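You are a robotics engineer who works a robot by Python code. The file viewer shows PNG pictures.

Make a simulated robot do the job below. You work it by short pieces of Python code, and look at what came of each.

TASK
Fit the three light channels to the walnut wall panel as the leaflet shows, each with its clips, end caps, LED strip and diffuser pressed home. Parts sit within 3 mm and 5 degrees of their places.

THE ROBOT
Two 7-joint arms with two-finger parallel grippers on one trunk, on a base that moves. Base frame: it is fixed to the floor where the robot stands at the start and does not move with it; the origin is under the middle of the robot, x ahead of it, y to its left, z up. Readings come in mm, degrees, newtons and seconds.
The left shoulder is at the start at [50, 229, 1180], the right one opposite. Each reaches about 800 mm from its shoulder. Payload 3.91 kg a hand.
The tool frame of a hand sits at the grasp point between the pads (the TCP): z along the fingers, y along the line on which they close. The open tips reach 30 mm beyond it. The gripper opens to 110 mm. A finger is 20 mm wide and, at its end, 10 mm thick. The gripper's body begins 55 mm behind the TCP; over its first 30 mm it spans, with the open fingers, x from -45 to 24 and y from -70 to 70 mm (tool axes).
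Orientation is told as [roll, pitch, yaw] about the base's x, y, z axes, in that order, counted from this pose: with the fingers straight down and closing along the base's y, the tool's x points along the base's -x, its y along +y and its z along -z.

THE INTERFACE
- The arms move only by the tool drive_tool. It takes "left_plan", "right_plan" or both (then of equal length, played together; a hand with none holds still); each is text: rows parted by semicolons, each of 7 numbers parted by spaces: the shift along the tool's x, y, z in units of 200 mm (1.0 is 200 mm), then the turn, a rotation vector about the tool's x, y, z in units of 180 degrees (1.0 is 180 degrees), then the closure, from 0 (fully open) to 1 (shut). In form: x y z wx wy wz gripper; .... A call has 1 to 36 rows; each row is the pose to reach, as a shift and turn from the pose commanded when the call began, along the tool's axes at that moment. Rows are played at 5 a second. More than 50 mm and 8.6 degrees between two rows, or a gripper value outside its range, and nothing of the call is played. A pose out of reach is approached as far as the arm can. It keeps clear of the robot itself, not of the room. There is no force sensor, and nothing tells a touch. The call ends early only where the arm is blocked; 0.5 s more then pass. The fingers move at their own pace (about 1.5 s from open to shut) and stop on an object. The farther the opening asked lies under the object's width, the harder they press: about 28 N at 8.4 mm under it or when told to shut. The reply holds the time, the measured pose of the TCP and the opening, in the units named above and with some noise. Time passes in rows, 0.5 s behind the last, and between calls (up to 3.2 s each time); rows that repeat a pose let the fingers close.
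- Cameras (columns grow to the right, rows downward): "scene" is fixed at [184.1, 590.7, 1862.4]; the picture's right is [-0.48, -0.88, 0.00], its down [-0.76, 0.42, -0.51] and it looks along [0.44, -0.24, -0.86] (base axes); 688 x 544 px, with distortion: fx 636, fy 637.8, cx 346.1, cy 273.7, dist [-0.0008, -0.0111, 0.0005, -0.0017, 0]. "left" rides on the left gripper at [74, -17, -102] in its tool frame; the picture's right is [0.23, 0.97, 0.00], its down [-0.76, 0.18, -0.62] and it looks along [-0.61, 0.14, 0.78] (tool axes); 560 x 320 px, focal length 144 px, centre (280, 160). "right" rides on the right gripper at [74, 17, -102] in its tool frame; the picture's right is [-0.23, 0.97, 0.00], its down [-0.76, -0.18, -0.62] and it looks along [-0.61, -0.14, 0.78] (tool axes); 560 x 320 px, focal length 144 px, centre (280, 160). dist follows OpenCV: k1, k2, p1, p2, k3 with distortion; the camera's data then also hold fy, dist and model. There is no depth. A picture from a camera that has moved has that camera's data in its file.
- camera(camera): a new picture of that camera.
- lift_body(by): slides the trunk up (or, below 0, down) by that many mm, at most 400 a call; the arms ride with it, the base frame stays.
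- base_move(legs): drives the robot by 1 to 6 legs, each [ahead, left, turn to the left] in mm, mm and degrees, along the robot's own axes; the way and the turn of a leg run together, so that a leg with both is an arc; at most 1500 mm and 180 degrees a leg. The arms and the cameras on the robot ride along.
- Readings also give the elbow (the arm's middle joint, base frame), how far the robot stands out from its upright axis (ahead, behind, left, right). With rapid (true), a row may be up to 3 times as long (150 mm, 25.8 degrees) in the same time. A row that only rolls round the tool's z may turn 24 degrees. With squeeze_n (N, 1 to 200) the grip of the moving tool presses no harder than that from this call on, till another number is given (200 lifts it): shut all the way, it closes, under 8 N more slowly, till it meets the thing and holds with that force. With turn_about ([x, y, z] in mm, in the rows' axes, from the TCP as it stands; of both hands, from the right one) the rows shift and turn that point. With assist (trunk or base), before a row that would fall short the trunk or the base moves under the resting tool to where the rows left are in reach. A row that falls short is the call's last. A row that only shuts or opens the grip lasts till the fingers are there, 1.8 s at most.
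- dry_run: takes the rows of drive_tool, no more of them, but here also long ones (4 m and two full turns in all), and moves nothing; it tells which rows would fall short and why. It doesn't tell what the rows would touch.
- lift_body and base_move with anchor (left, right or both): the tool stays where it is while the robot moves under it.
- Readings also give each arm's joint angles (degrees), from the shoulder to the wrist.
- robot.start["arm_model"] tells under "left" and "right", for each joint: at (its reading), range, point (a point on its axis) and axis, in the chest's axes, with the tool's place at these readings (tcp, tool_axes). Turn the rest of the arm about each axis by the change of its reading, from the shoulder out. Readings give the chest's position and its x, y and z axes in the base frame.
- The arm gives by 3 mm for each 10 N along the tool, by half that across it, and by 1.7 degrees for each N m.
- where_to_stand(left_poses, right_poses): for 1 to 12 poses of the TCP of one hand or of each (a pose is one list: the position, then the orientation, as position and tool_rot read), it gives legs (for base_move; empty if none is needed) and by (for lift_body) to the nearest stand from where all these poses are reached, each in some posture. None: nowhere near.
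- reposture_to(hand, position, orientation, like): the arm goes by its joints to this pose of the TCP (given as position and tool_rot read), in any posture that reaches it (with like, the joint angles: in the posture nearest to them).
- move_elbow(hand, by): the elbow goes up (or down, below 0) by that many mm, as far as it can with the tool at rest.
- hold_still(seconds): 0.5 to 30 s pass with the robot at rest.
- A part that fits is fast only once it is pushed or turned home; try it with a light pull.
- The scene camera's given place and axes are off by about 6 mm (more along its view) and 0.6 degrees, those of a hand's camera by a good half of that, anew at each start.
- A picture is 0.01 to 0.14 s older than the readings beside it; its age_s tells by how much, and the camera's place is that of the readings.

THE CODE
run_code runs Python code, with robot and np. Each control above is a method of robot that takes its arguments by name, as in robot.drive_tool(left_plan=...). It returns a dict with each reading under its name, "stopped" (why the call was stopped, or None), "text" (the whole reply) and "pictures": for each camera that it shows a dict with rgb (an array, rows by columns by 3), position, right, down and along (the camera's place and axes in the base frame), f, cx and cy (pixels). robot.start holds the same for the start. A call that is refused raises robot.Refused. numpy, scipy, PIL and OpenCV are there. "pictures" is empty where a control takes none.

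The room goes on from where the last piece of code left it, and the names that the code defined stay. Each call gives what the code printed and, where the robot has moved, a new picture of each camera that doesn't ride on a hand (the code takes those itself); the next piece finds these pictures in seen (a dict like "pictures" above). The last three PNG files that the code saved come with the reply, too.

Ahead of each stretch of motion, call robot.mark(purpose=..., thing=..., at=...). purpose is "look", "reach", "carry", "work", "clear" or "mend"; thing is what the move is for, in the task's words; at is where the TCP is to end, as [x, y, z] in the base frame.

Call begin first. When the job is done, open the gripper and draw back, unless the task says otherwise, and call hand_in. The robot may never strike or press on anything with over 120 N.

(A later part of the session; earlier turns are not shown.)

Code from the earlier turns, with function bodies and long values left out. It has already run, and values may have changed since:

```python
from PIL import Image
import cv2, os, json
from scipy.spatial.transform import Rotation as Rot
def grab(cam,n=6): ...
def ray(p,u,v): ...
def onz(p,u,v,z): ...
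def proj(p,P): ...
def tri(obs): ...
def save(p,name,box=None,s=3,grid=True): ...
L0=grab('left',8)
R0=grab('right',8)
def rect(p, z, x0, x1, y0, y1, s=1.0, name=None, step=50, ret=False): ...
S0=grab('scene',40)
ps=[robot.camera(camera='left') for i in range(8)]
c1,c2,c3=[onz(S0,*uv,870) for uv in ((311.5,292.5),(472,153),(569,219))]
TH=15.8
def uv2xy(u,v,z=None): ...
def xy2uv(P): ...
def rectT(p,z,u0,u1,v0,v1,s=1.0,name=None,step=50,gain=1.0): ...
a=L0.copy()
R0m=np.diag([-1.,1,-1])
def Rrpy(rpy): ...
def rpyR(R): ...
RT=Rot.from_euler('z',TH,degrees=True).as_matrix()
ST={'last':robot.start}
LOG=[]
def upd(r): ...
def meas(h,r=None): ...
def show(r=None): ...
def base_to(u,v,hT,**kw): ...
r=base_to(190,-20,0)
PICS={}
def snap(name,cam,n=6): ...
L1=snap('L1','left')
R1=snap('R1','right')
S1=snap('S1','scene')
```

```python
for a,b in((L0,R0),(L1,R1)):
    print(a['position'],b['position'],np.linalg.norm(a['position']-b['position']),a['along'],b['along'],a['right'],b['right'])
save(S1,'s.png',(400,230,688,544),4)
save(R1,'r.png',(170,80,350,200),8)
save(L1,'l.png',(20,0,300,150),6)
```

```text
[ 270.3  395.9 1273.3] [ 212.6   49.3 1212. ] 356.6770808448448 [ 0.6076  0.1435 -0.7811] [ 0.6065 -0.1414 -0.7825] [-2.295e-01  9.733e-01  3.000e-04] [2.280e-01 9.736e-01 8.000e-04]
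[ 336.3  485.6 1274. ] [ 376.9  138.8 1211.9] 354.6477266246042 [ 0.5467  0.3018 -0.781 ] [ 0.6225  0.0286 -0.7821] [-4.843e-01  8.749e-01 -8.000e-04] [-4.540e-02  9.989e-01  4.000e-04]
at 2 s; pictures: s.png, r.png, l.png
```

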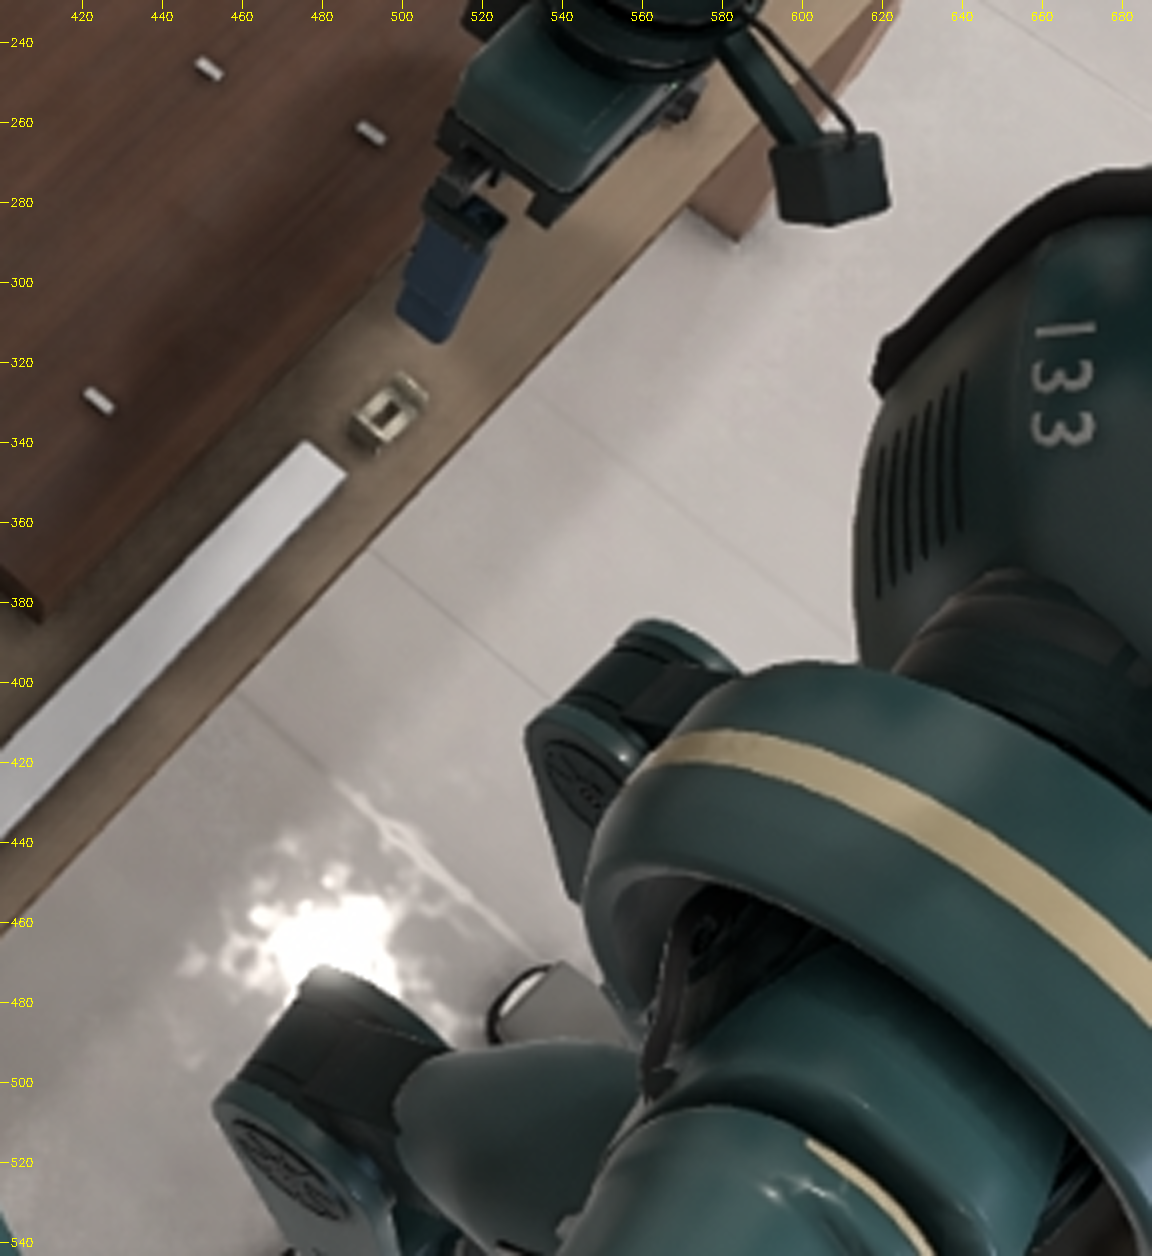

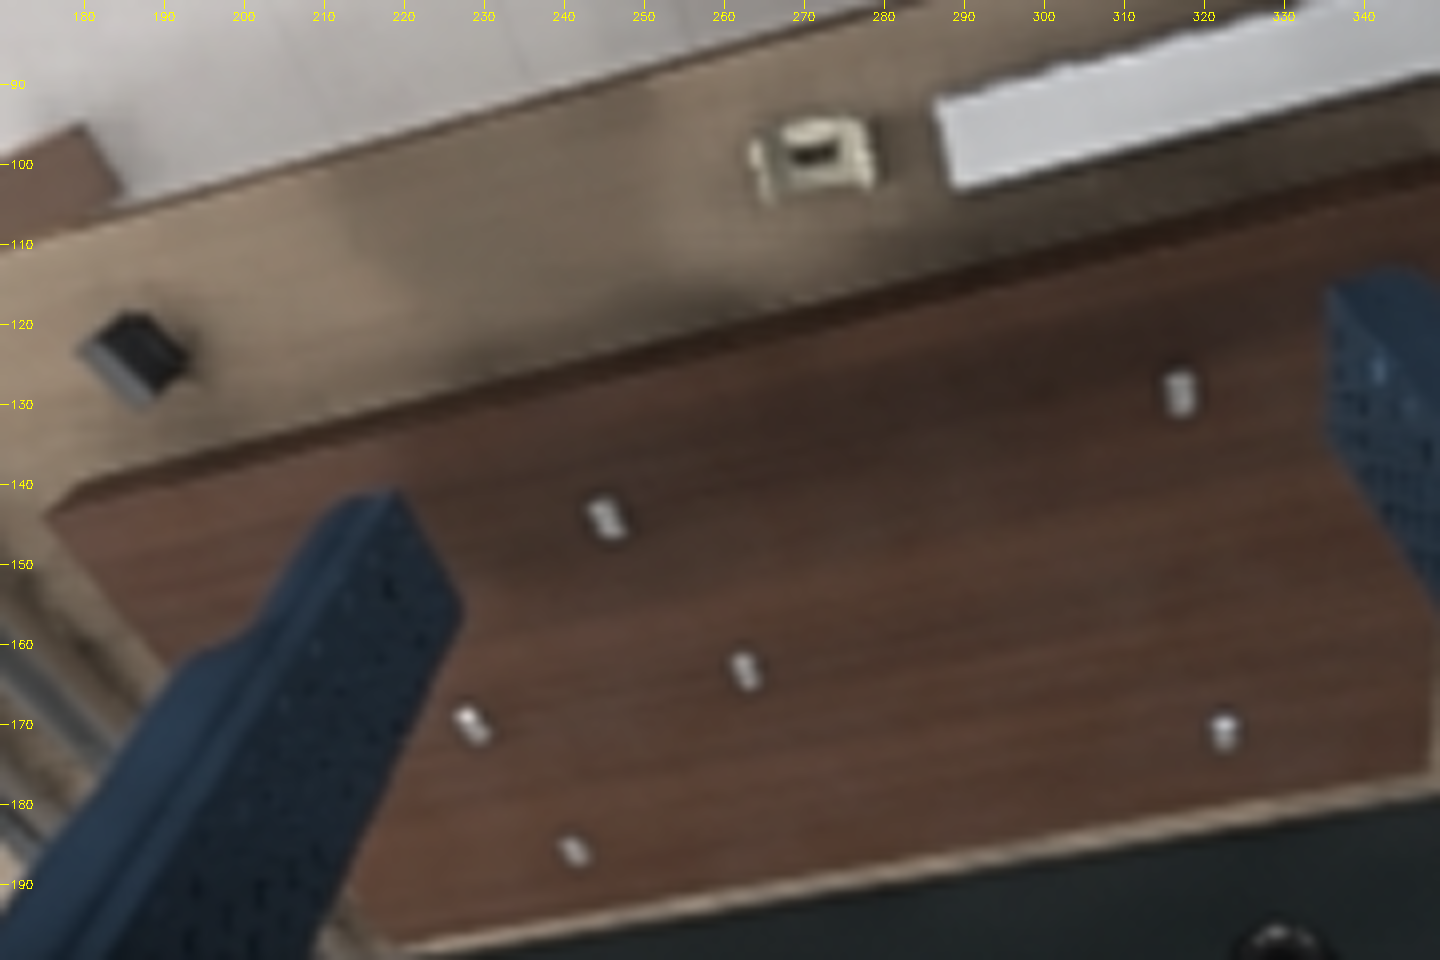

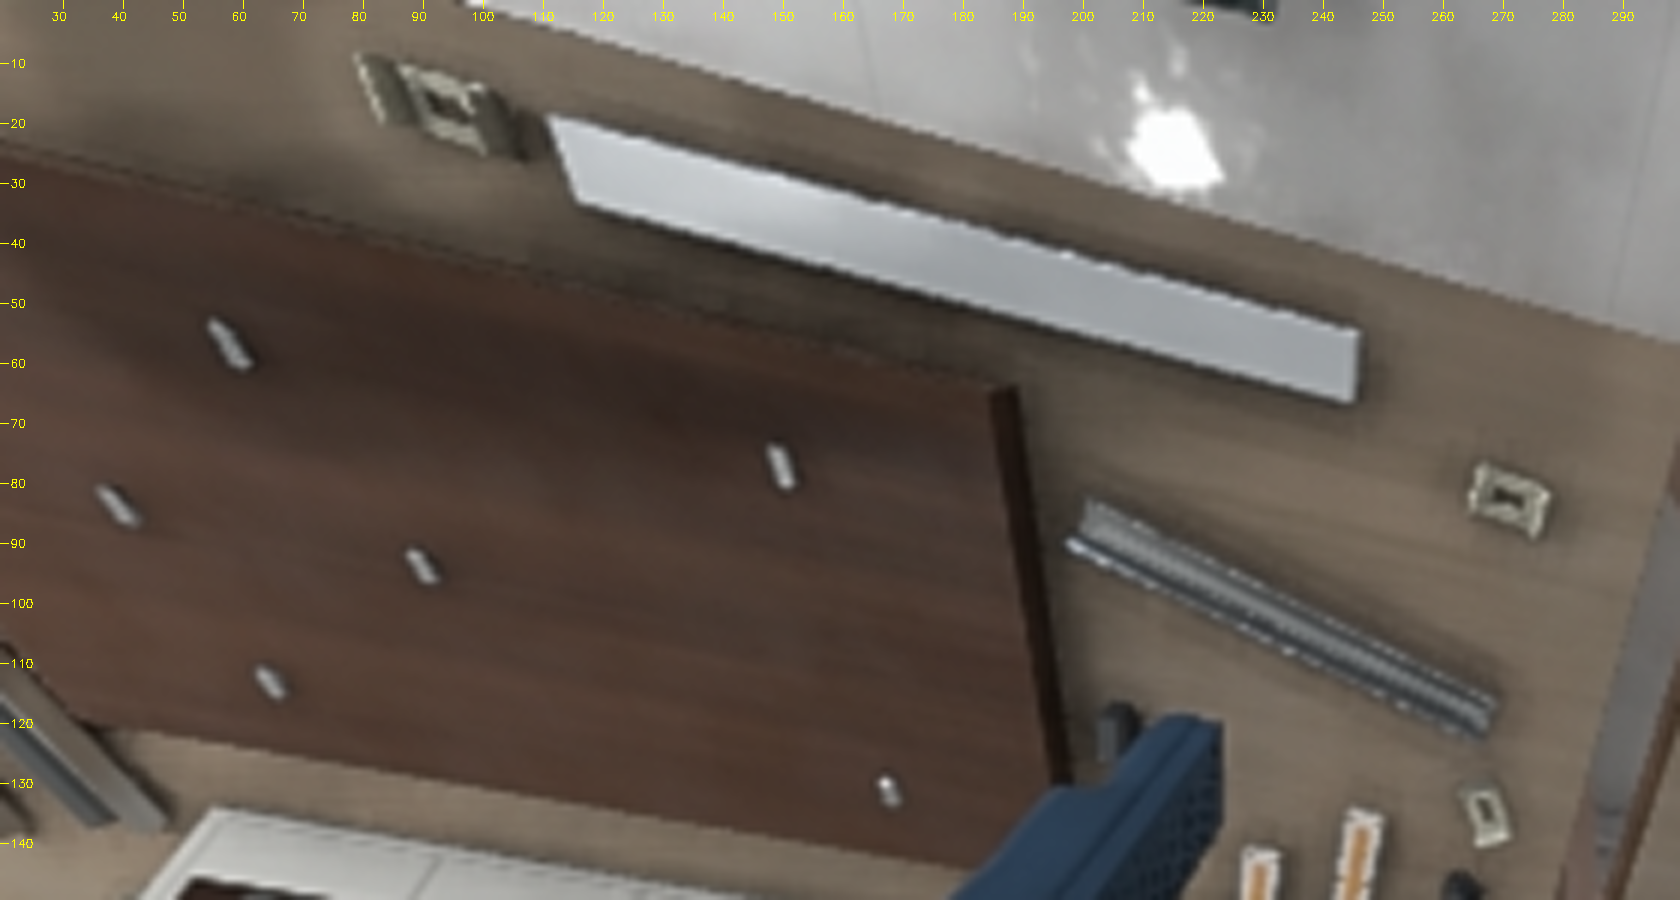

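```python
from scipy.optimize import least_squares
def nominal(h):
    s=1 if h=='left' else -1
    az=np.radians(13.12); ti=np.radians(38.58)
    right=np.array([s*np.sin(az),np.cos(az),0]); al=np.array([-np.sin(ti)*np.cos(az),s*np.sin(ti)*np.sin(az),np.cos(ti)]); dn=np.cross(al,right)
    return np.array([73.8,-s*17.3,-101.7]),np.stack([right,dn,al],1)
def camRt(p): 
    M=np.stack([p['right'],p['down'],p['along']],1).astype(float); U,_,Vt=np.linalg.svd(M); return np.array(p['position'],float),U@Vt
def handpose(p):
    h=p['cam']; t0,Rc0=nominal(h); c,Rc=camRt(p)
    Rh=Rc@Rc0.T; t1,R1_=meas(h,p['state'])
    R=Rot.from_matrix([Rh,R1_]).mean().as_matrix(); t=(c-R@t0+t1)/2
    return t,R
CAL={'left':np.zeros(6),'right':np.zeros(6),'scene':np.zeros(6)}
DP={}
def mount(h,cal=None):
    c=CAL[h] if cal is None else cal; t0,Rc0=nominal(h)
    return t0+c[:3],Rot.from_rotvec(np.radians(c[3:])).as_matrix()@Rc0
def mk(p,c,Rc):
    q=dict(p); q['position']=c; q['right'],q['down'],q['along']=Rc.T; return q
def corr(name,cal=None,dp=None):
    p=PICS[name]; h=p['cam']
    if h=='scene':
        cc=CAL[h] if cal is None else cal; c,Rc=camRt(p); return mk(p,c+cc[:3],Rot.from_rotvec(np.radians(cc[3:])).as_matrix()@Rc)
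    if 'hp' not in p: p['hp']=handpose(p)
    t,R=p['hp']; d=DP.get(name,np.zeros(6)) if dp is None else dp
    t=t+d[:3]; R=Rot.from_rotvec(np.radians(d[3:])).as_matrix()@R
    tm,Rm=mount(h,cal); q=mk(p,t+R@tm,R@Rm); q['tool']=(t,R); return q
def blob(p,u,v,r=5,sign=1,it=3):
    g=p['rgb'].mean(2)*sign
    for _ in range(it):
        x0,y0=int(round(u)),int(round(v)); w=g[max(y0-r,0):y0+r+1,max(x0-r,0):x0+r+1]
        bg=np.median(w); w=np.clip(w-bg-0.3*(w.max()-bg),0,None)
        Y,X=np.mgrid[max(y0-r,0):y0+r+1,max(x0-r,0):x0+r+1]; u,v=(X*w).sum()/w.sum(),(Y*w).sum()/w.sum()
    return u,v
OBS=[]  # (pic,pt,u,v,sigma)
def ob(pic,pt,u,v,sg=0.5): 
    OBS[:]=[o for o in OBS if not(o[0]==pic and o[1]==pt)]; OBS.append((pic,pt,float(u),float(v),sg))
studs=['FL','FR','ML','MR','BL','BR']
for pic,l in dict(S1=[(424.3,329.6),(492.3,262.6),(451.8,246.7),(488.3,212.6),(359.4,278.6),(455,193.7)],
   L1=[(149.6,77.3),(57.8,56.7),(89.8,93.7),(39,83.7),(167.7,131.3),(64.7,113.2)],
   R1=[(317,128.6),(245.3,144.2),(262.6,163.2),(228.5,170),(322.5,170.8),(241.3,185.8)],
   L0=[None,(153.5,140.5),None,(143.3,159.6),(226.4,171.3),None]).items():
    for s,uv in zip(studs,l):
        if uv: ob(pic,s,*blob(PICS[pic],*uv,r=7 if pic=='L1' else 5),0.3)
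for pic,pt,u,v in [('S0','ca',322.7,475.6),('L0','ca',303,114.6),('R0','ca',494.6,90.8),('L1','ca',270.8,82.2),('R1','ca',452.3,72.5),
  ('S0','cc',496.5,333),('L0','cc',172,109),('R0','cc',325,148.3),('L1','cc',93.8,16.8),('R1','cc',271.2,98.5),
  ('S0','cb',250.8,415.2),('L1','cb',267.2,135),('R1','cb',431.5,134.8),
  ('S0','pBL',311.3,292.6),('L0','pBL',246.8,178.3),('R1','pBL',348.3,175.8),
  ('S0','pFR',569,219),('R1','pFR',175,143.8),('L0','pFR',88.8,130.3),
  ('S0','pBR',472,152.8),('L1','pBR',32,119.6),
  ('S1','d1',486,348),('L1','d1',110.5,18.3),('R1','d1',286.3,91.8),('L0','d1',182.8,106.5),
  ('S1','d2',475.7,339),('L1','d2',115.6,33),('R1','d2',288.6,103.3),('L0','d2',186.4,115),
  ('L1','d3',246,54.5),('R1','d3',425.6,56.6),('L0','d3',280,101.2),('R0','d3',462,89.3),
  ('L1','d4',245.4,66.7),('R1','d4',422.6,69.6),('L0','d4',280,109.8),('R0','d4',460.6,99.6),
  ('S0','st1',274.2,382.3),('L0','st1',288.3,159.7),('R0','st1',458,153),('L1','st1',246.8,134.4),('R1','st1',406.2,143.6),
  ('S0','lfR',448.5,143.5),('L1','lfR',55.3,134)]: ob(pic,pt,u,v,0.6)
PTS={}
def BA(verbose=True,extra=None,fixcal=False):
    pics=sorted({o[0] for o in OBS}); hp=[n for n in pics if PICS[n]['cam']!='scene']; pts=sorted({o[1] for o in OBS})
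    for k in pts:
        if k not in PTS: PTS[k]=tri([(corr(o[0]),o[2],o[3]) for o in OBS if o[1]==k])[0]
    x0=np.concatenate([CAL['left'],CAL['right'],CAL['scene']]+[DP.get(n,np.zeros(6)) for n in hp]+[PTS[k] for k in pts])
    by={n:[o for o in OBS if o[0]==n] for n in pics}
    idx={n:[pts.index(o[1]) for o in by[n]] for n in pics}; UV={n:np.array([o[2:4] for o in by[n]]) for n in pics}; SG={n:np.array([o[4] for o in by[n]])[:,None] for n in pics}
    def un(x):
        cal=dict(left=x[:6],right=x[6:12],scene=x[12:18]); dp={n:x[18+6*i:24+6*i] for i,n in enumerate(hp)}; P=x[18+6*len(hp):].reshape(-1,3); return cal,dp,P
    def f(x):
        cal,dp,P=un(x); r=[]
        for n in pics:
            q=corr(n,cal[PICS[n]['cam']],dp.get(n)); r.append(((proj(q,P[idx[n]])-UV[n])/SG[n]).ravel())
        r+= [cal['left']/[2.5,2.5,2.5,.3,.3,.3],cal['right']/[2.5,2.5,2.5,.3,.3,.3],cal['scene']/[6,6,8,.5,.5,.5]]+[dp[n]/[.6,.6,.6,.08,.08,.08] for n in hp]
        if extra: r.append(np.asarray(extra(cal,dp,dict(zip(pts,P))),float))
        return np.concatenate(r)
    s=least_squares(f,x0,loss='soft_l1',f_scale=2.0)
    cal,dp,P=un(s.x); CAL.update({k:v.copy() for k,v in cal.items()}); DP.update({k:v.copy() for k,v in dp.items()}); PTS.update(dict(zip(pts,P.copy())))
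    sd=np.sqrt(np.diag(np.linalg.inv(s.jac.T@s.jac)))
    if verbose:
        for i,k in enumerate(CAL): print(k,np.round(CAL[k],2),'+-',np.round(sd[6*i:6*i+6],2))
        for i,k in enumerate(pts): print(k,np.round(xy2uv(PTS[k]),1),np.round(sd[18+6*len(hp)+3*i:][:3],1))
        for n in pics:
            e=proj(corr(n),P[idx[n]])-UV[n]; print(n,'rms %.2f'%np.sqrt((e**2).mean()),[(by[n][i][1],np.round(e[i],1).tolist()) for i in range(len(e)) if np.abs(e[i]).max()>0.9],np.round(DP.get(n,0),2))
np.set_printoptions(suppress=True,linewidth=200)
BA()
```

```text
left [ 4.4   1.03 -5.9  -0.02 -0.01  0.21] +- [2.58 1.91 3.25 0.2  0.22 0.21]
right [-5.53 -0.35  5.17 -0.17 -0.02  0.16] +- [2.81 2.28 3.3  0.23 0.26 0.2 ]
scene [-0.26  0.18 -2.23 -0.56 -0.6  -0.15] +- [4.59 4.37 5.53 0.25 0.28 0.21]
BL [731.2  88.1 878.5] [4.1 2.6 4.5]
BR [ 735.4 -180.8  879.7] [5.  3.8 4.9]
FL [583.2  82.7 880.2] [3.3 2.4 4.3]
FR [ 585.5 -107.1  879.6] [3.9 3.2 4.6]
ML [660.  -82.  879.1] [4.2 3.1 4.6]
MR [ 661.4 -192.8  878.2] [4.6 3.8 4.9]
ca [531.8 371.5 857.8] [2.9 2.3 4.8]
cb [684.7 387.8 858.2] [3.6 2.7 5.1]
cc [494.9 -11.9 857.5] [3.4 2.8 4.4]
d1 [488.8  25.5 862.2] [3.2 2.8 4.6]
d2 [512.6  25.7 863.6] [3.3 2.8 4.7]
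d3 [487.7 303.9 860.7] [2.8 2.2 4.6]
d4 [511.  304.1 862.8] [2.9 2.2 4.6]
lfR [ 841.2 -290.   856. ] [7.2 5.9 6.9]
pBL [772.9 168.2 877.3] [4.4 2.7 5.1]
pBR [ 779.8 -287.   878.4] [6.4 5.5 6.2]
pFR [ 545.5 -298.2  868.7] [5.2 6.2 6.9]
st1 [696.9 324.8 864. ] [3.7 2.5 4.9]
L0 rms 0.53 [('pBL', [2.4, -0.1])] [-0.19  0.01  0.22 -0.02 -0.    0.  ]
L1 rms 0.21 [] [-0.02  0.04  0.01  0.02  0.   -0.02]
R0 rms 0.38 [] [ 0.35 -0.06  0.12  0.   -0.03 -0.06]
R1 rms 0.23 [] [-0.13  0.01 -0.33  0.    0.03  0.04]
S0 rms 0.28 [] 0
S1 rms 0.21 [] 0
at 2 s; pictures: none, as the robot has not moved
```

```python
def toolcam(p,cal=None):
    tm,Rm=mount(p['cam'],cal); return mk(p,tm,Rm)
def boxl(c0,c1):
    c0=np.array(c0,float);c1=np.array(c1,float);L=[]
    for a in range(3):
        b,c=[i for i in range(3) if i!=a]
        for sb in(c0[b],c1[b]):
            for sc in(c0[c],c1[c]):
                p=np.zeros(3);p[b]=sb;p[c]=sc;q=p.copy();p[a]=c0[a];q[a]=c1[a];L.append((p,q))
    return L
def view(p,box,s=8,lines=(),pts=(),gain=1.0,gamma=1.0,name=None,col=(0,255,0)):
    x0,y0,x1,y1=[int(b) for b in box]; x0=max(x0,0);y0=max(y0,0)
    a=np.clip(p['rgb'][y0:y1,x0:x1]*gain,0,255); a=255*(a/255)**gamma
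    im=np.clip(cv2.resize(a.astype(np.float32),None,fx=s,fy=s,interpolation=cv2.INTER_CUBIC),0,255).astype(np.uint8).copy()
    def px(P): 
        q=(proj(p,P)-[x0,y0]+.5)*s-.5; return tuple(int(round(k*16)) for k in np.clip(q,-1e4,1e4))
    for l in lines: cv2.line(im,px(l[0]),px(l[1]),l[2] if len(l)>2 else col,1,cv2.LINE_AA,4)
    for P in pts: cv2.circle(im,px(P),40,(255,0,0),1,cv2.LINE_AA,4)
    st=10 if s>=5 else 20
    for x in range((x0//st+1)*st,x1,st):
        X=int((x-x0+.5)*s); cv2.line(im,(X,0),(X,8),(255,255,0),1); cv2.putText(im,str(x),(X-12,20),0,0.38,(255,255,0),1)
    for y in range((y0//st+1)*st,y1,st):
        Y=int((y-y0+.5)*s); cv2.line(im,(0,Y),(8,Y),(255,255,0),1); cv2.putText(im,str(y),(10,Y+4),0,0.38,(255,255,0),1)
    if name: Image.fromarray(im).save(name)
    return im
def fingers(g): return boxl((-10,g/2,-10),(10,g/2+10,30))+boxl((-10,-g/2-10,-10),(10,-g/2,30))
def stack(ims,name,ax=0):
    m=max(i.shape[1-ax] for i in ims)
    ims=[np.pad(i,[(0,4),(0,m-i.shape[1]),(0,0)] if ax==0 else [(0,m-i.shape[0]),(0,4),(0,0)]) for i in ims]
    Image.fromarray(np.concatenate(ims,ax)).save(name)
stack([view(toolcam(L0),(170,105,380,200),7,fingers(110),gamma=.7),view(toolcam(R0),(180,105,390,200),7,fingers(110),gamma=.7)],'l.png')
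```

```text
at 2 s; pictures: l.png
```

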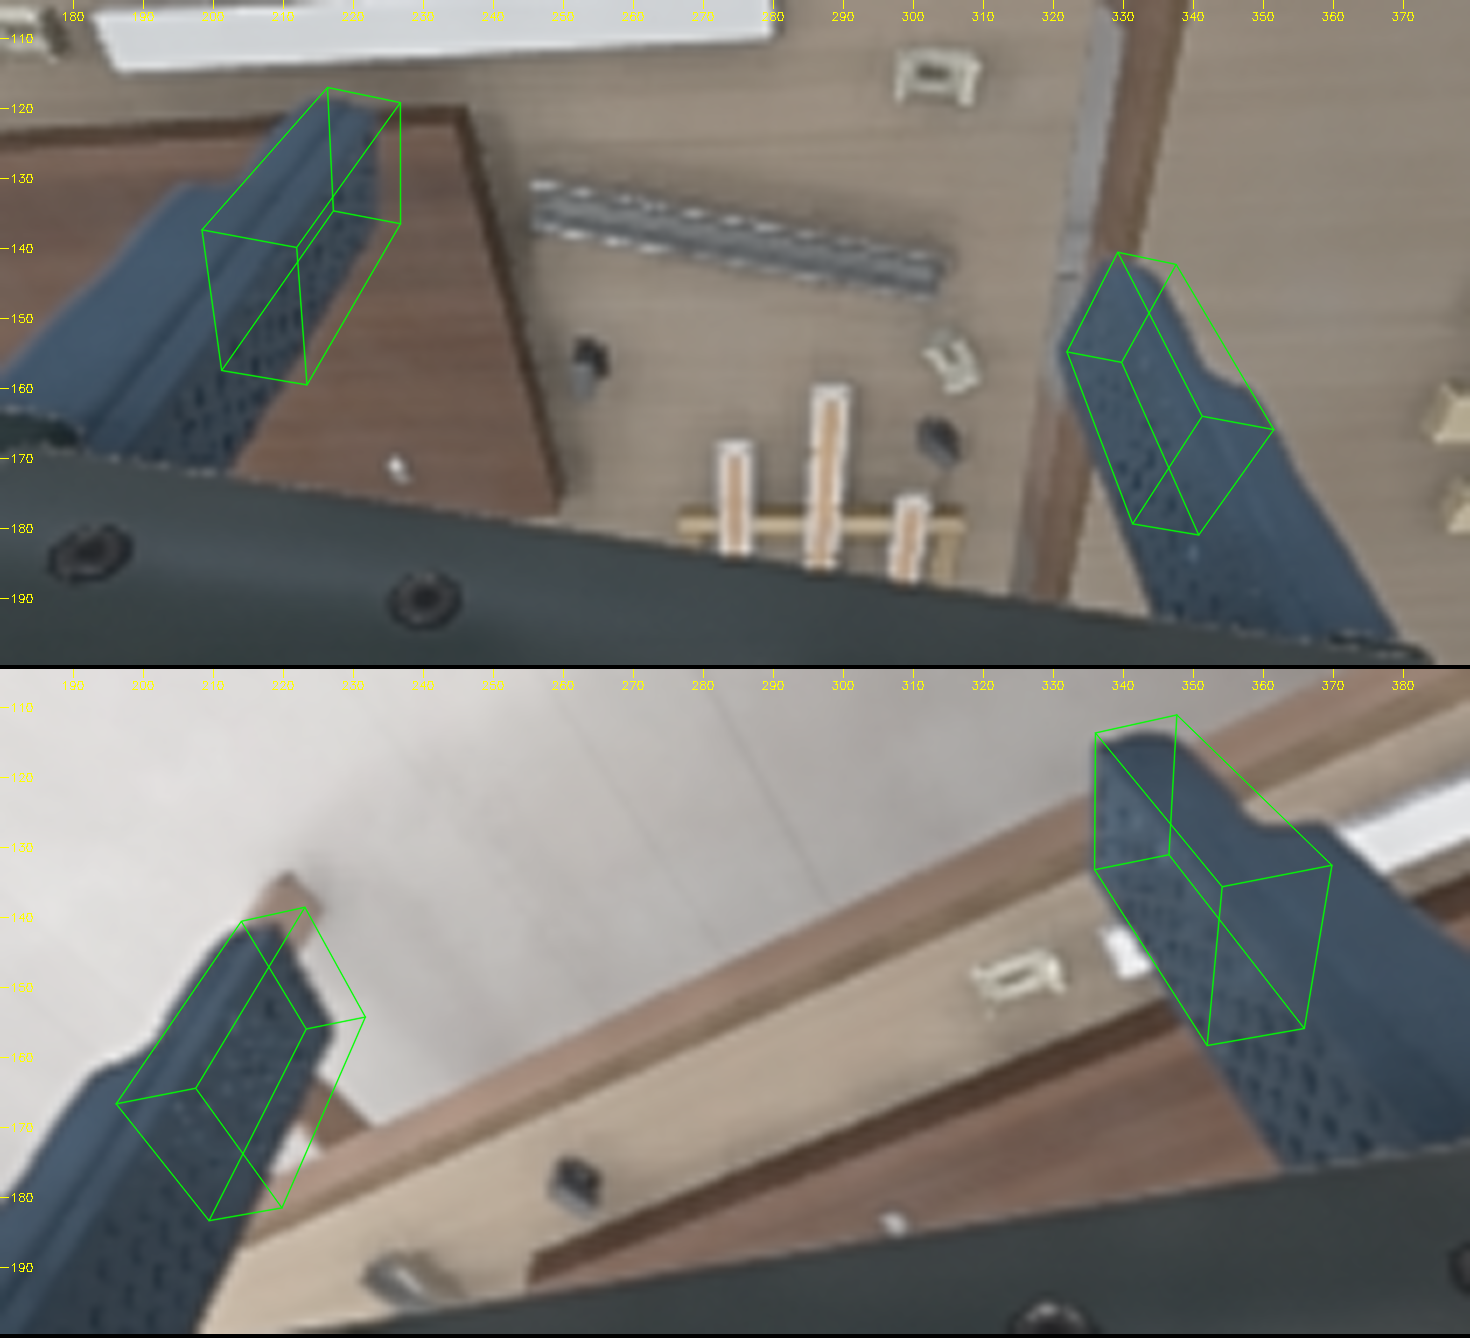

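```python
PICS['TL']=dict(L0,hp=(np.zeros(3),np.eye(3))); PICS['TR']=dict(R0,hp=(np.zeros(3),np.eye(3)))
for pic,l in dict(TL=[(223.4,119.8),(223.4,136.5),(327.6,141),(320.6,155),(182.5,183.5),(230.2,190.2),(330.7,204),(366.6,209),(303.3,253.3)],
  TR=[(218.7,140.3),(227.3,155.6),(335.7,114.8),(335.7,133.5),(151.7,225.8),(197.7,219.6),(330,200.5),(395.7,191.6),(275,300.3)]).items():
    for k,uv in zip(['T_a','T_b','T_c','T_d','T_s1','T_s2','T_s3','T_s4','T_led'],l): ob(pic,k,*uv,0.5)
def extra(cal,dp,P):
    r=[]
    for k,X in dict(T_a=(10,-55,30),T_b=(-10,-55,30),T_c=(10,55,30),T_d=(-10,55,30)).items(): r+=list((P[k]-X)/[.7,.3,.7])
    r+=list(dp['TL']/[.01,.01,.01,.002,.002,.002])+list(dp['TR']/[.01,.01,.01,.002,.002,.002])
    r+=[(P['T_s1'][1]+P['T_s4'][1])/.2,(P['T_s2'][1]+P['T_s3'][1])/.2]
    for k in('T_s2','T_s3','T_s4'): r+=[(P[k][0]-P['T_s1'][0])/.1,(P[k][2]-P['T_s1'][2])/.1]
    for k in studs[1:]: r.append((P[k][2]-P['FL'][2])/.3)
    for k in('d2','d3','d4'): r.append((P[k][2]-P['d1'][2])/.3)
    for k in('cb','cc'): r.append((P[k][2]-P['ca'][2])/.3)
    return r
OBS[:]=[o for o in OBS if not(o[0]=='L0' and o[1]=='pBL')]
BA(extra=extra)
print({k:np.round(v,1) for k,v in PTS.items() if k.startswith('T_')})
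```

```text
left [ 4.22  2.61 -3.43 -0.27 -0.06  0.13] +- [0.65 0.34 0.7  0.1  0.17 0.13]
right [-7.81  0.41 10.25 -0.45  0.04 -0.03] +- [0.62 0.37 0.68 0.12 0.19 0.13]
scene [ 1.51 -0.89 -2.56 -0.29 -0.47 -0.06] +- [4.32 3.9  4.12 0.22 0.26 0.14]
BL [732.6  91.7 874.9] [1.9 1.  1.9]
BR [ 737.2 -177.2  874.9] [2.3 1.6 1.9]
FL [585.   85.3 874.9] [1.4 0.8 1.9]
FR [ 587.3 -103.9  874.9] [1.6 1.3 1.9]
ML [661.6 -78.4 874.9] [1.8 1.3 1.9]
MR [ 662.7 -188.   874.8] [2.1 1.6 1.9]
T_a [ -5.7 -55.6  29.7] [0.5 0.3 0.6]
T_b [-24.2 -50.5  29.9] [0.5 0.3 0.6]
T_c [24.2 50.2 30. ] [0.5 0.3 0.6]
T_d [ 5.7 55.6 30.2] [0.5 0.3 0.6]
T_led [ 24.    0.1 -85.7] [1.  0.2 0.7]
T_s1 [  8.6 -49.9 -61.8] [0.9 0.7 0.8]
T_s2 [ 14.2 -30.  -61.8] [0.9 0.4 0.8]
T_s3 [ 27.9  18.2 -61.8] [0.9 0.4 0.8]
T_s4 [ 33.5  38.  -61.8] [0.9 0.7 0.8]
ca [533.  375.1 853.8] [1.3 1.2 1.9]
cb [686.4 391.7 853.8] [1.9 1.5 2. ]
cc [496.5  -8.5 853.8] [1.4 1.2 1.9]
d1 [490.4  28.4 857.9] [1.3 1.2 1.8]
d2 [514.4  28.  857.9] [1.4 1.2 1.8]
d3 [488.8 306.4 857.8] [1.2 1.1 1.8]
d4 [512.6 307.6 857.9] [1.3 1.1 1.8]
lfR [ 842.6 -285.   851.9] [4.7 4.3 4.8]
pBL [775.2 172.3 872.2] [2.5 1.4 3.3]
pBR [ 781.5 -282.5  874. ] [4.  4.  4.2]
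pFR [ 547.2 -293.4  864.9] [3.3 4.6 5.1]
st1 [698.5 328.5 860.3] [1.9 1.3 2.4]
L0 rms 0.23 [] [-0.32 -0.12 -0.03 -0.01  0.03  0.  ]
L1 rms 0.22 [] [ 0.16  0.18  0.04  0.01 -0.02 -0.01]
R0 rms 0.39 [] [ 0.28 -0.02  0.06 -0.01 -0.02 -0.04]
R1 rms 0.26 [] [-0.14 -0.03 -0.05 -0.    0.01  0.03]
S0 rms 0.22 [] 0
S1 rms 0.21 [] 0
TL rms 0.12 [] [ 0.  0. -0. -0. -0.  0.]
TR rms 0.17 [] [-0.  0.  0. -0.  0. -0.]
{'T_a': array([  9.7, -55. ,  29.7]), 'T_b': array([ -9.6, -55.2,  29.9]), 'T_c': array([ 9.6, 54.9, 30. ]), 'T_d': array([-9.6, 55. , 30.2]), 'T_led': array([ 23.1,   6.6, -85.7]), 'T_s1': array([ 21.9, -45.7, -61.8]), 'T_s2': array([ 21.9, -25. , -61.8]), 'T_s3': array([ 21.9,  25.1, -61.8]), 'T_s4': array([ 21.9,  45.7, -61.8])}
at 2 s; pictures: none, as the robot has not moved
```

```python
from scipy.spatial.transform import Slerp
def RpT(yaw,pitch=0,roll=0):
    # table-frame: yaw about z, then tilt about own axes
    return RT@Rrpy([roll,pitch,yaw])
def W(u,v,z): return uv2xy(u,v,z)
CMD={}; GAP={'left':110.,'right':110.}
def resync(h,names):
    ts=[PICS[n]['hp'] if 'hp' in PICS[n] else handpose(PICS[n]) for n in names]
    CMD[h]=(np.mean([t[0] for t in ts],0),Rot.from_matrix([t[1] for t in ts]).mean().as_matrix())
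CMD['left']=corr('L1')['tool']; CMD['right']=corr('R1')['tool']
def dense(h,wps,blend=40):
    # wps: (pos_base,R or None,gap or None[,speed mm/row])
    P=[CMD[h][0]];Rs=[CMD[h][1]];G=[GAP[h]];V=[None]
    for w in wps:
        P.append(np.array(w[0],float)); Rs.append(Rs[-1] if len(w)<2 or w[1] is None else w[1]); G.append(G[-1] if len(w)<3 or w[2] is None else w[2]); V.append(w[3] if len(w)>3 else 45)
    P=np.array(P);n=len(P); sl=Slerp(range(n),Rot.from_matrix(Rs))
    s=np.linspace(0,n-1,200*(n-1)+1); pos=np.stack([np.interp(s,range(n),P[:,k]) for k in range(3)],1)
    Ls=np.linalg.norm(np.diff(P,axis=0),axis=1)
    for i in range(1,n-1):
        b=min(blend,.45*Ls[i-1],.45*Ls[i])
        if b<.5: continue
        s0=i-b/Ls[i-1]; s1=i+b/Ls[i]; A=P[i]+(P[i-1]-P[i])*b/Ls[i-1]; B=P[i]+(P[i+1]-P[i])*b/Ls[i]
        m=(s>=s0)&(s<=s1); t=np.interp(s[m],[s0,i,s1],[0,.5,1])[:,None]; pos[m]=(1-t)**2*A+2*t*(1-t)*P[i]+t*t*B
    R=sl(s); g=np.interp(s,range(n),G)
    vm=np.array([V[min(int(x)+1,n-1)] for x in s[:-1]+1e-9],float)
    dpos=np.linalg.norm(np.diff(pos,axis=0),axis=1); dang=np.degrees((R[:-1].inv()*R[1:]).magnitude())
    dt=np.maximum.reduce([dpos/vm,dang/8.0,np.abs(np.diff(g))/16,np.full(len(dpos),1e-7)])
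    return np.r_[0,np.cumsum(dt)],pos,R,g
def sample(D,N,ease=True):
    T,pos,R,g=D; x=np.arange(1,N+1,dtype=float)
    w=np.ones(N)
    if ease and N>=4: w[0]=.55; w[-1]=.45
    tt=np.cumsum(w)/w.sum()*T[-1]
    k=np.interp(tt,T,np.arange(len(T))); k[-1]=len(T)-1
    sl=Slerp(np.arange(len(T)),R)
    return [(np.array([np.interp(a,np.arange(len(T)),pos[:,j]) for j in range(3)]),sl(a).as_matrix(),float(np.interp(a,np.arange(len(T)),g))) for a in k]
def nrows(D):
    n=int(np.ceil(D[0][-1]-1e-6)); return max(1,n+1 if n>=3 else n)
def totext(h,rows):
    t0,R0_=CMD[h]; out=[]
    for t,R,g in rows:
        d=R0_.T@(t-t0)/200; w=Rot.from_matrix(R0_.T@R).as_rotvec()/np.pi
        out.append(' '.join('%.5f'%x for x in [*d,*w,min(1,max(0,1-g/110))]))
    return '; '.join(out)
def play(rows,dry=False,**kw):
    N=len(next(iter(rows.values())))
    if dry:
        idx=list(range(N)) if N<=36 else list(np.round(np.linspace(0,N-1,36)).astype(int))
        r=robot.dry_run(**{h+'_plan':totext(h,[rows[h][i] for i in idx]) for h in rows}); print(r['text']); return r
    for a in range(0,N,36):
        r=upd(robot.drive_tool(**{h+'_plan':totext(h,rows[h][a:a+36]) for h in rows},**kw))
        for h in rows:
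            t,R,g=rows[h][a:a+36][-1]; CMD[h]=(t,R); GAP[h]=g
        if r['stopped']: print('STOPPED',r['text']); break
    for h in rows: err(h)
    extra_=[k for k in r if k not in robot.start and k not in('pictures',)]
    if extra_: print({k:r[k] for k in extra_})
    return r
def err(h):
    t,R=meas(h); r=ST['last']
    print(h,'at',np.round(xy2uv(t),1),np.round(rpyR(RT.T@R),1),'meas-cmd',np.round(xy2uv(t-CMD[h][0]),1),np.round(np.degrees(RT.T@Rot.from_matrix(R@CMD[h][1].T).as_rotvec()),1),'gap',r[h+'_finger_gap'],'q',r[h+'_joint angles'],'t',r['time_s'])
def mkrows(left=None,right=None,blend=40,hold=0):
    D={h:dense(h,w,blend) for h,w in(('left',left),('right',right)) if w}
    N=max(nrows(d) for d in D.values())
    rows={h:sample(d,N) for h,d in D.items()}
    for h in rows: rows[h]+=[rows[h][-1]]*hold
    return rows
def go(left=None,right=None,blend=40,hold=0,dry=False,**kw):
    return play(mkrows(left,right,blend,hold),dry,**kw)
def mark(p,thing,at): robot.mark(purpose=p,thing=thing,at=[round(float(x),1) for x in at])
wl=[(W(533,375,925),RpT(0),56)]; wr=[(W(496.5,-8.5,925),RpT(0),56)]
go(wl,wr,dry=True)
```

```text
every row is in reach
at 2 s; pictures: scene
```

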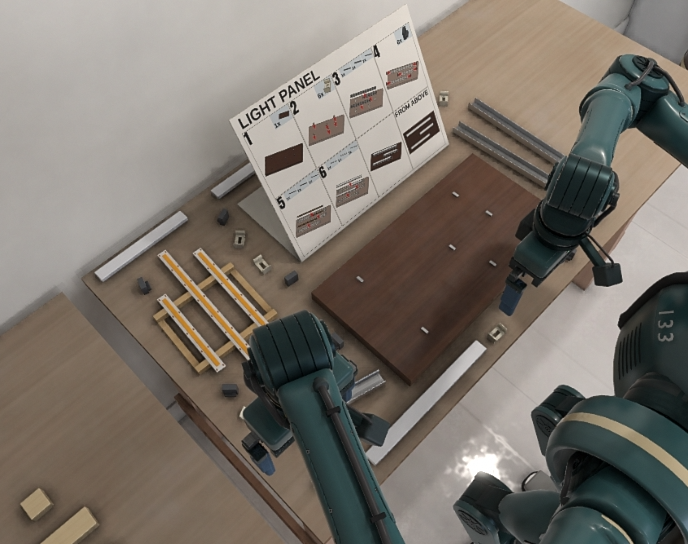

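```python
mark('reach','clip',W(533,375,882))
go([(W(533,375,920),RpT(0),52)],[(W(496.5,-8.5,920),RpT(0),48)])
snap('L2','left');snap('R2','right');snap('S2','scene')
L2=corr('L2');R2=corr('R2')
def around(p,P,w=40,h=30):
    c=proj(p,P); return (c[0]-w,c[1]-h,c[0]+w,c[1]+h)
stack([view(L2,around(L2,PTS['ca'],60,35),11,pts=[PTS['ca']],gamma=.8),view(R2,around(R2,PTS['cc'],60,35),11,pts=[PTS['cc']],gamma=.8)],'c.png')
save(L2,'l.png',(0,0,560,220),3);save(R2,'r.png',(0,0,560,220),3)
```

```text
left at [532.5 374.3 919.1] [0.1 0.  0.1] meas-cmd [-0.5 -0.7 -0.9] [0.1 0.  0.1] gap 52.0 q [-31.4, 106.4, 8.4, 118.6, 91.3, -62.5, 34.1] t 3.8
right at [496.7 -10.2 919.3] [ 0.1 -0.2  0.1] meas-cmd [ 0.2 -1.7 -0.7] [ 0.1 -0.2  0.1] gap 47.8 q [82.3, 14.4, -96.9, 115.6, -100.8, 85.3, -78.0] t 3.8
{"left joints allow a turn about the tool's z of": [200.0, -140.0], "right joints allow a turn about the tool's z of": [260.0, -90.0]}
at 4 s; pictures: scene, c.png, l.png, r.png
```

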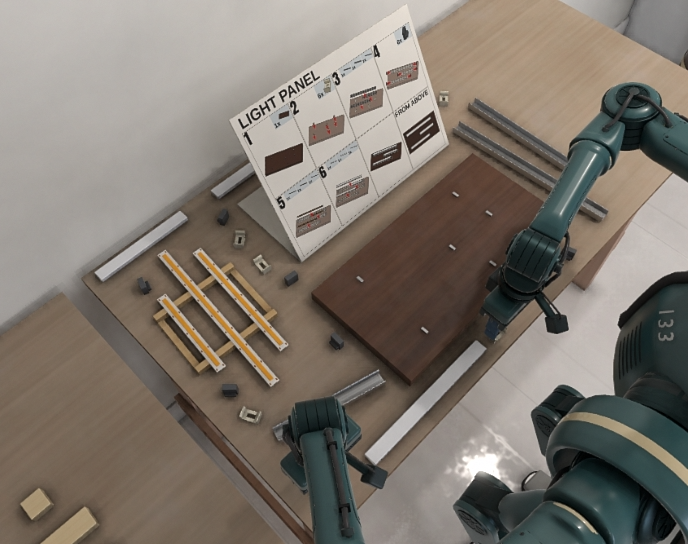

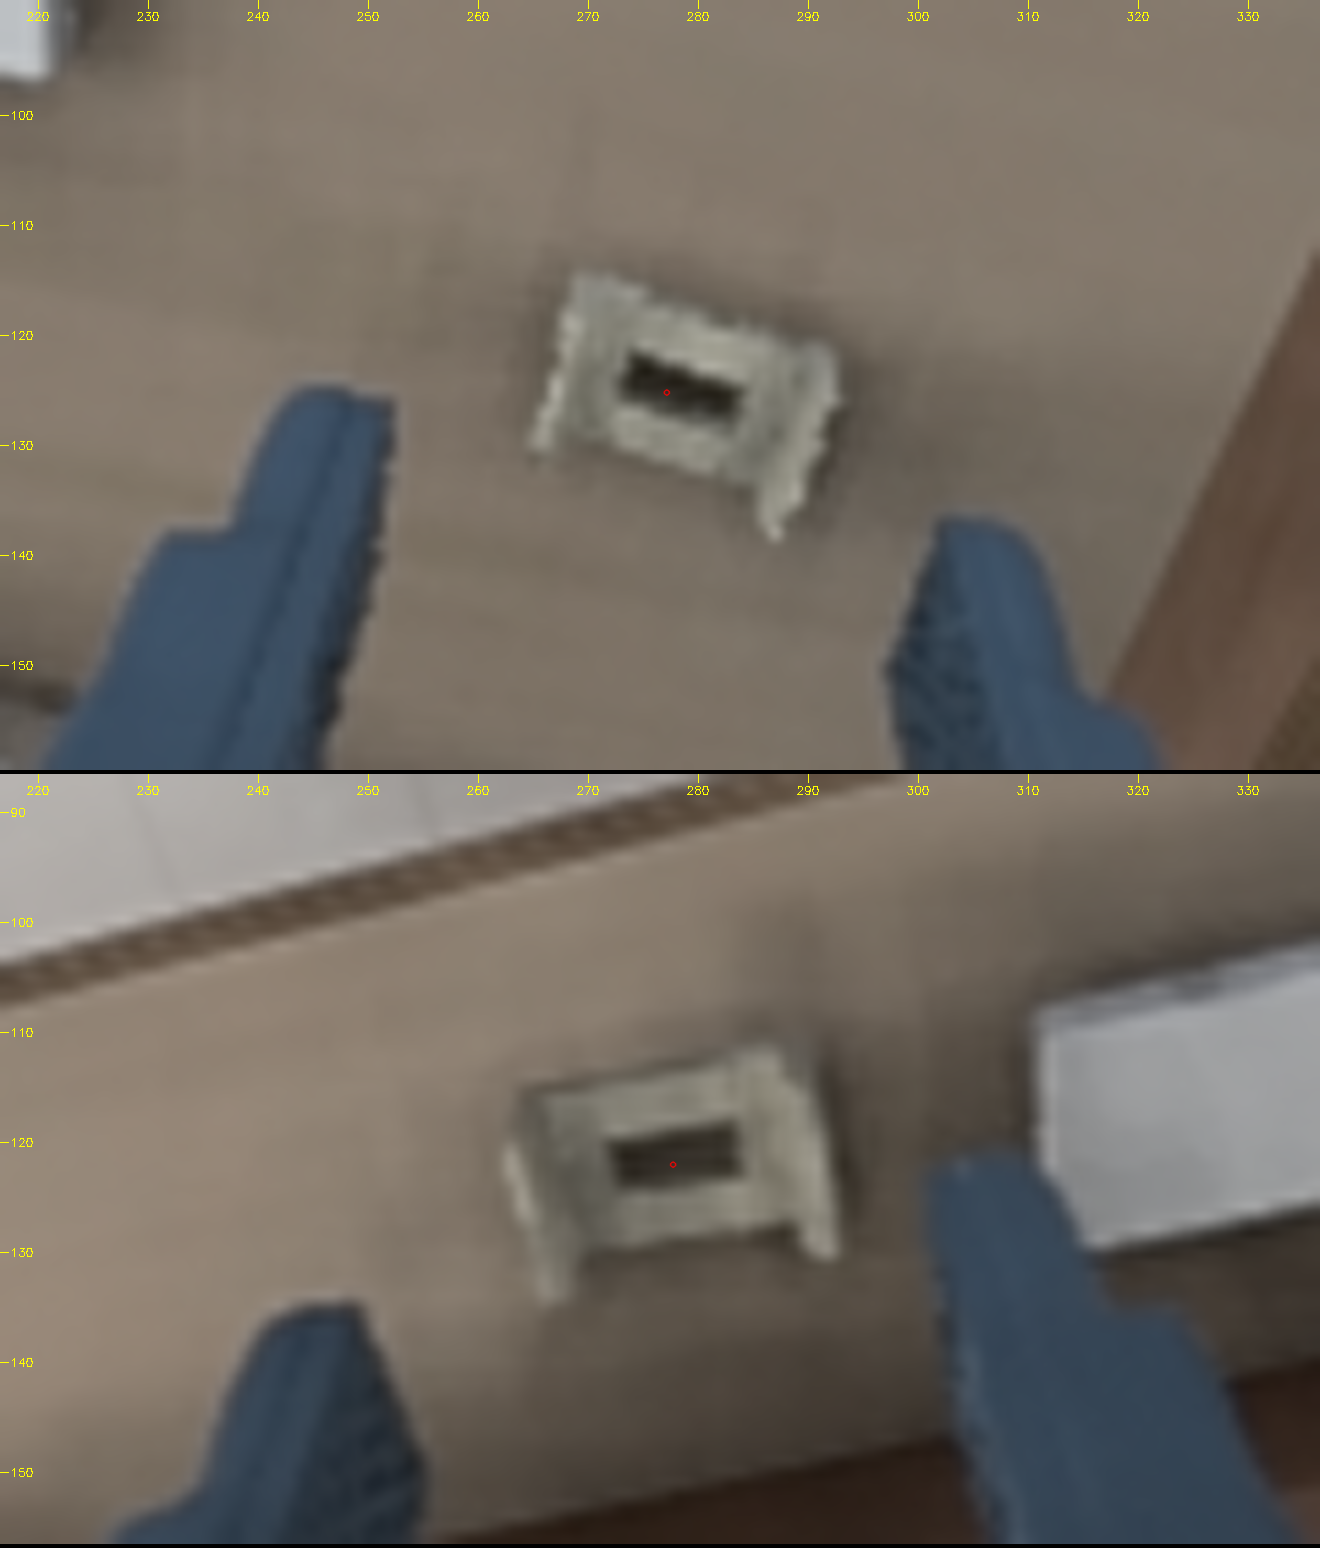

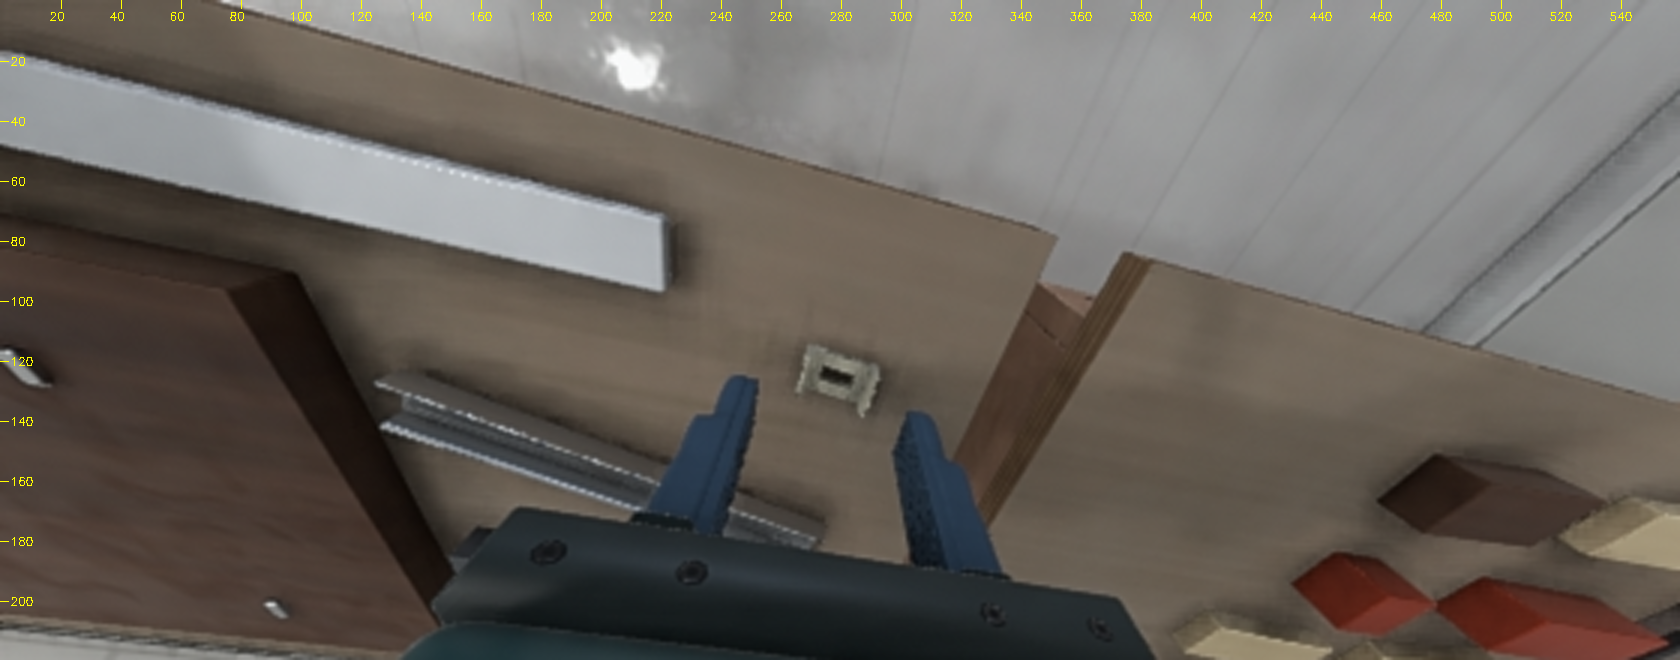

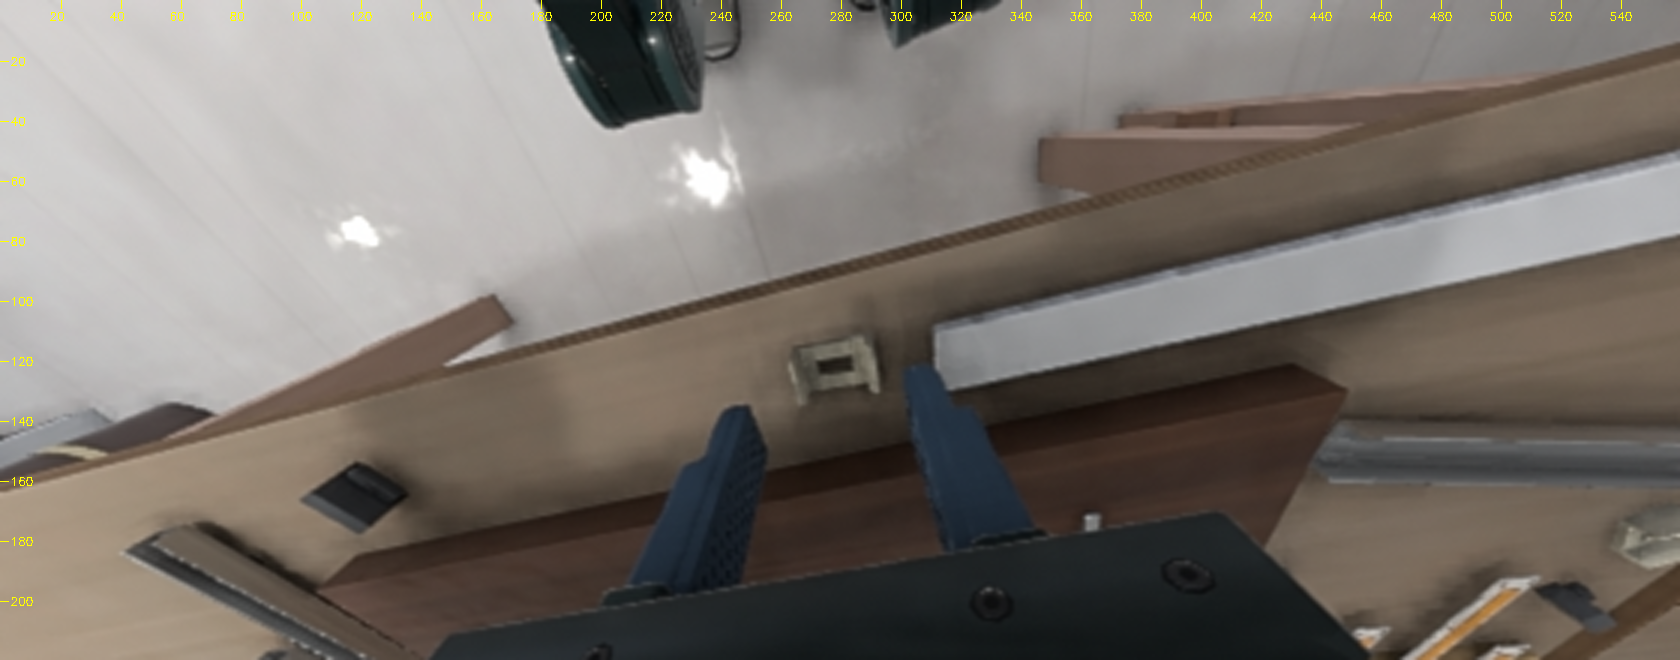

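```python
ob('L2','ca',278.4,124.8,.3);ob('R2','cc',277.9,121.3,.3)
stack([view(L2,(0,70,240,160),6,gamma=.7,pts=[PTS[k] for k in('FL','d3','d4')]),view(R2,(30,140,170,210),9,gamma=.7,pts=[PTS['pFR']])],'c.png')
stack([view(L2,(115,110,185,165),12,gamma=.7),view(L2,(190,55,240,105),12,gamma=.7)],'d.png',1)
stack([rectT(L2,854,508,558,350,400,14,step=10,gain=1.3),rectT(R2,854,471,521,-33,17,14,step=10,gain=1.3)],'e.png',1)
```

```text
at 4 s; pictures: c.png, d.png, e.png
```

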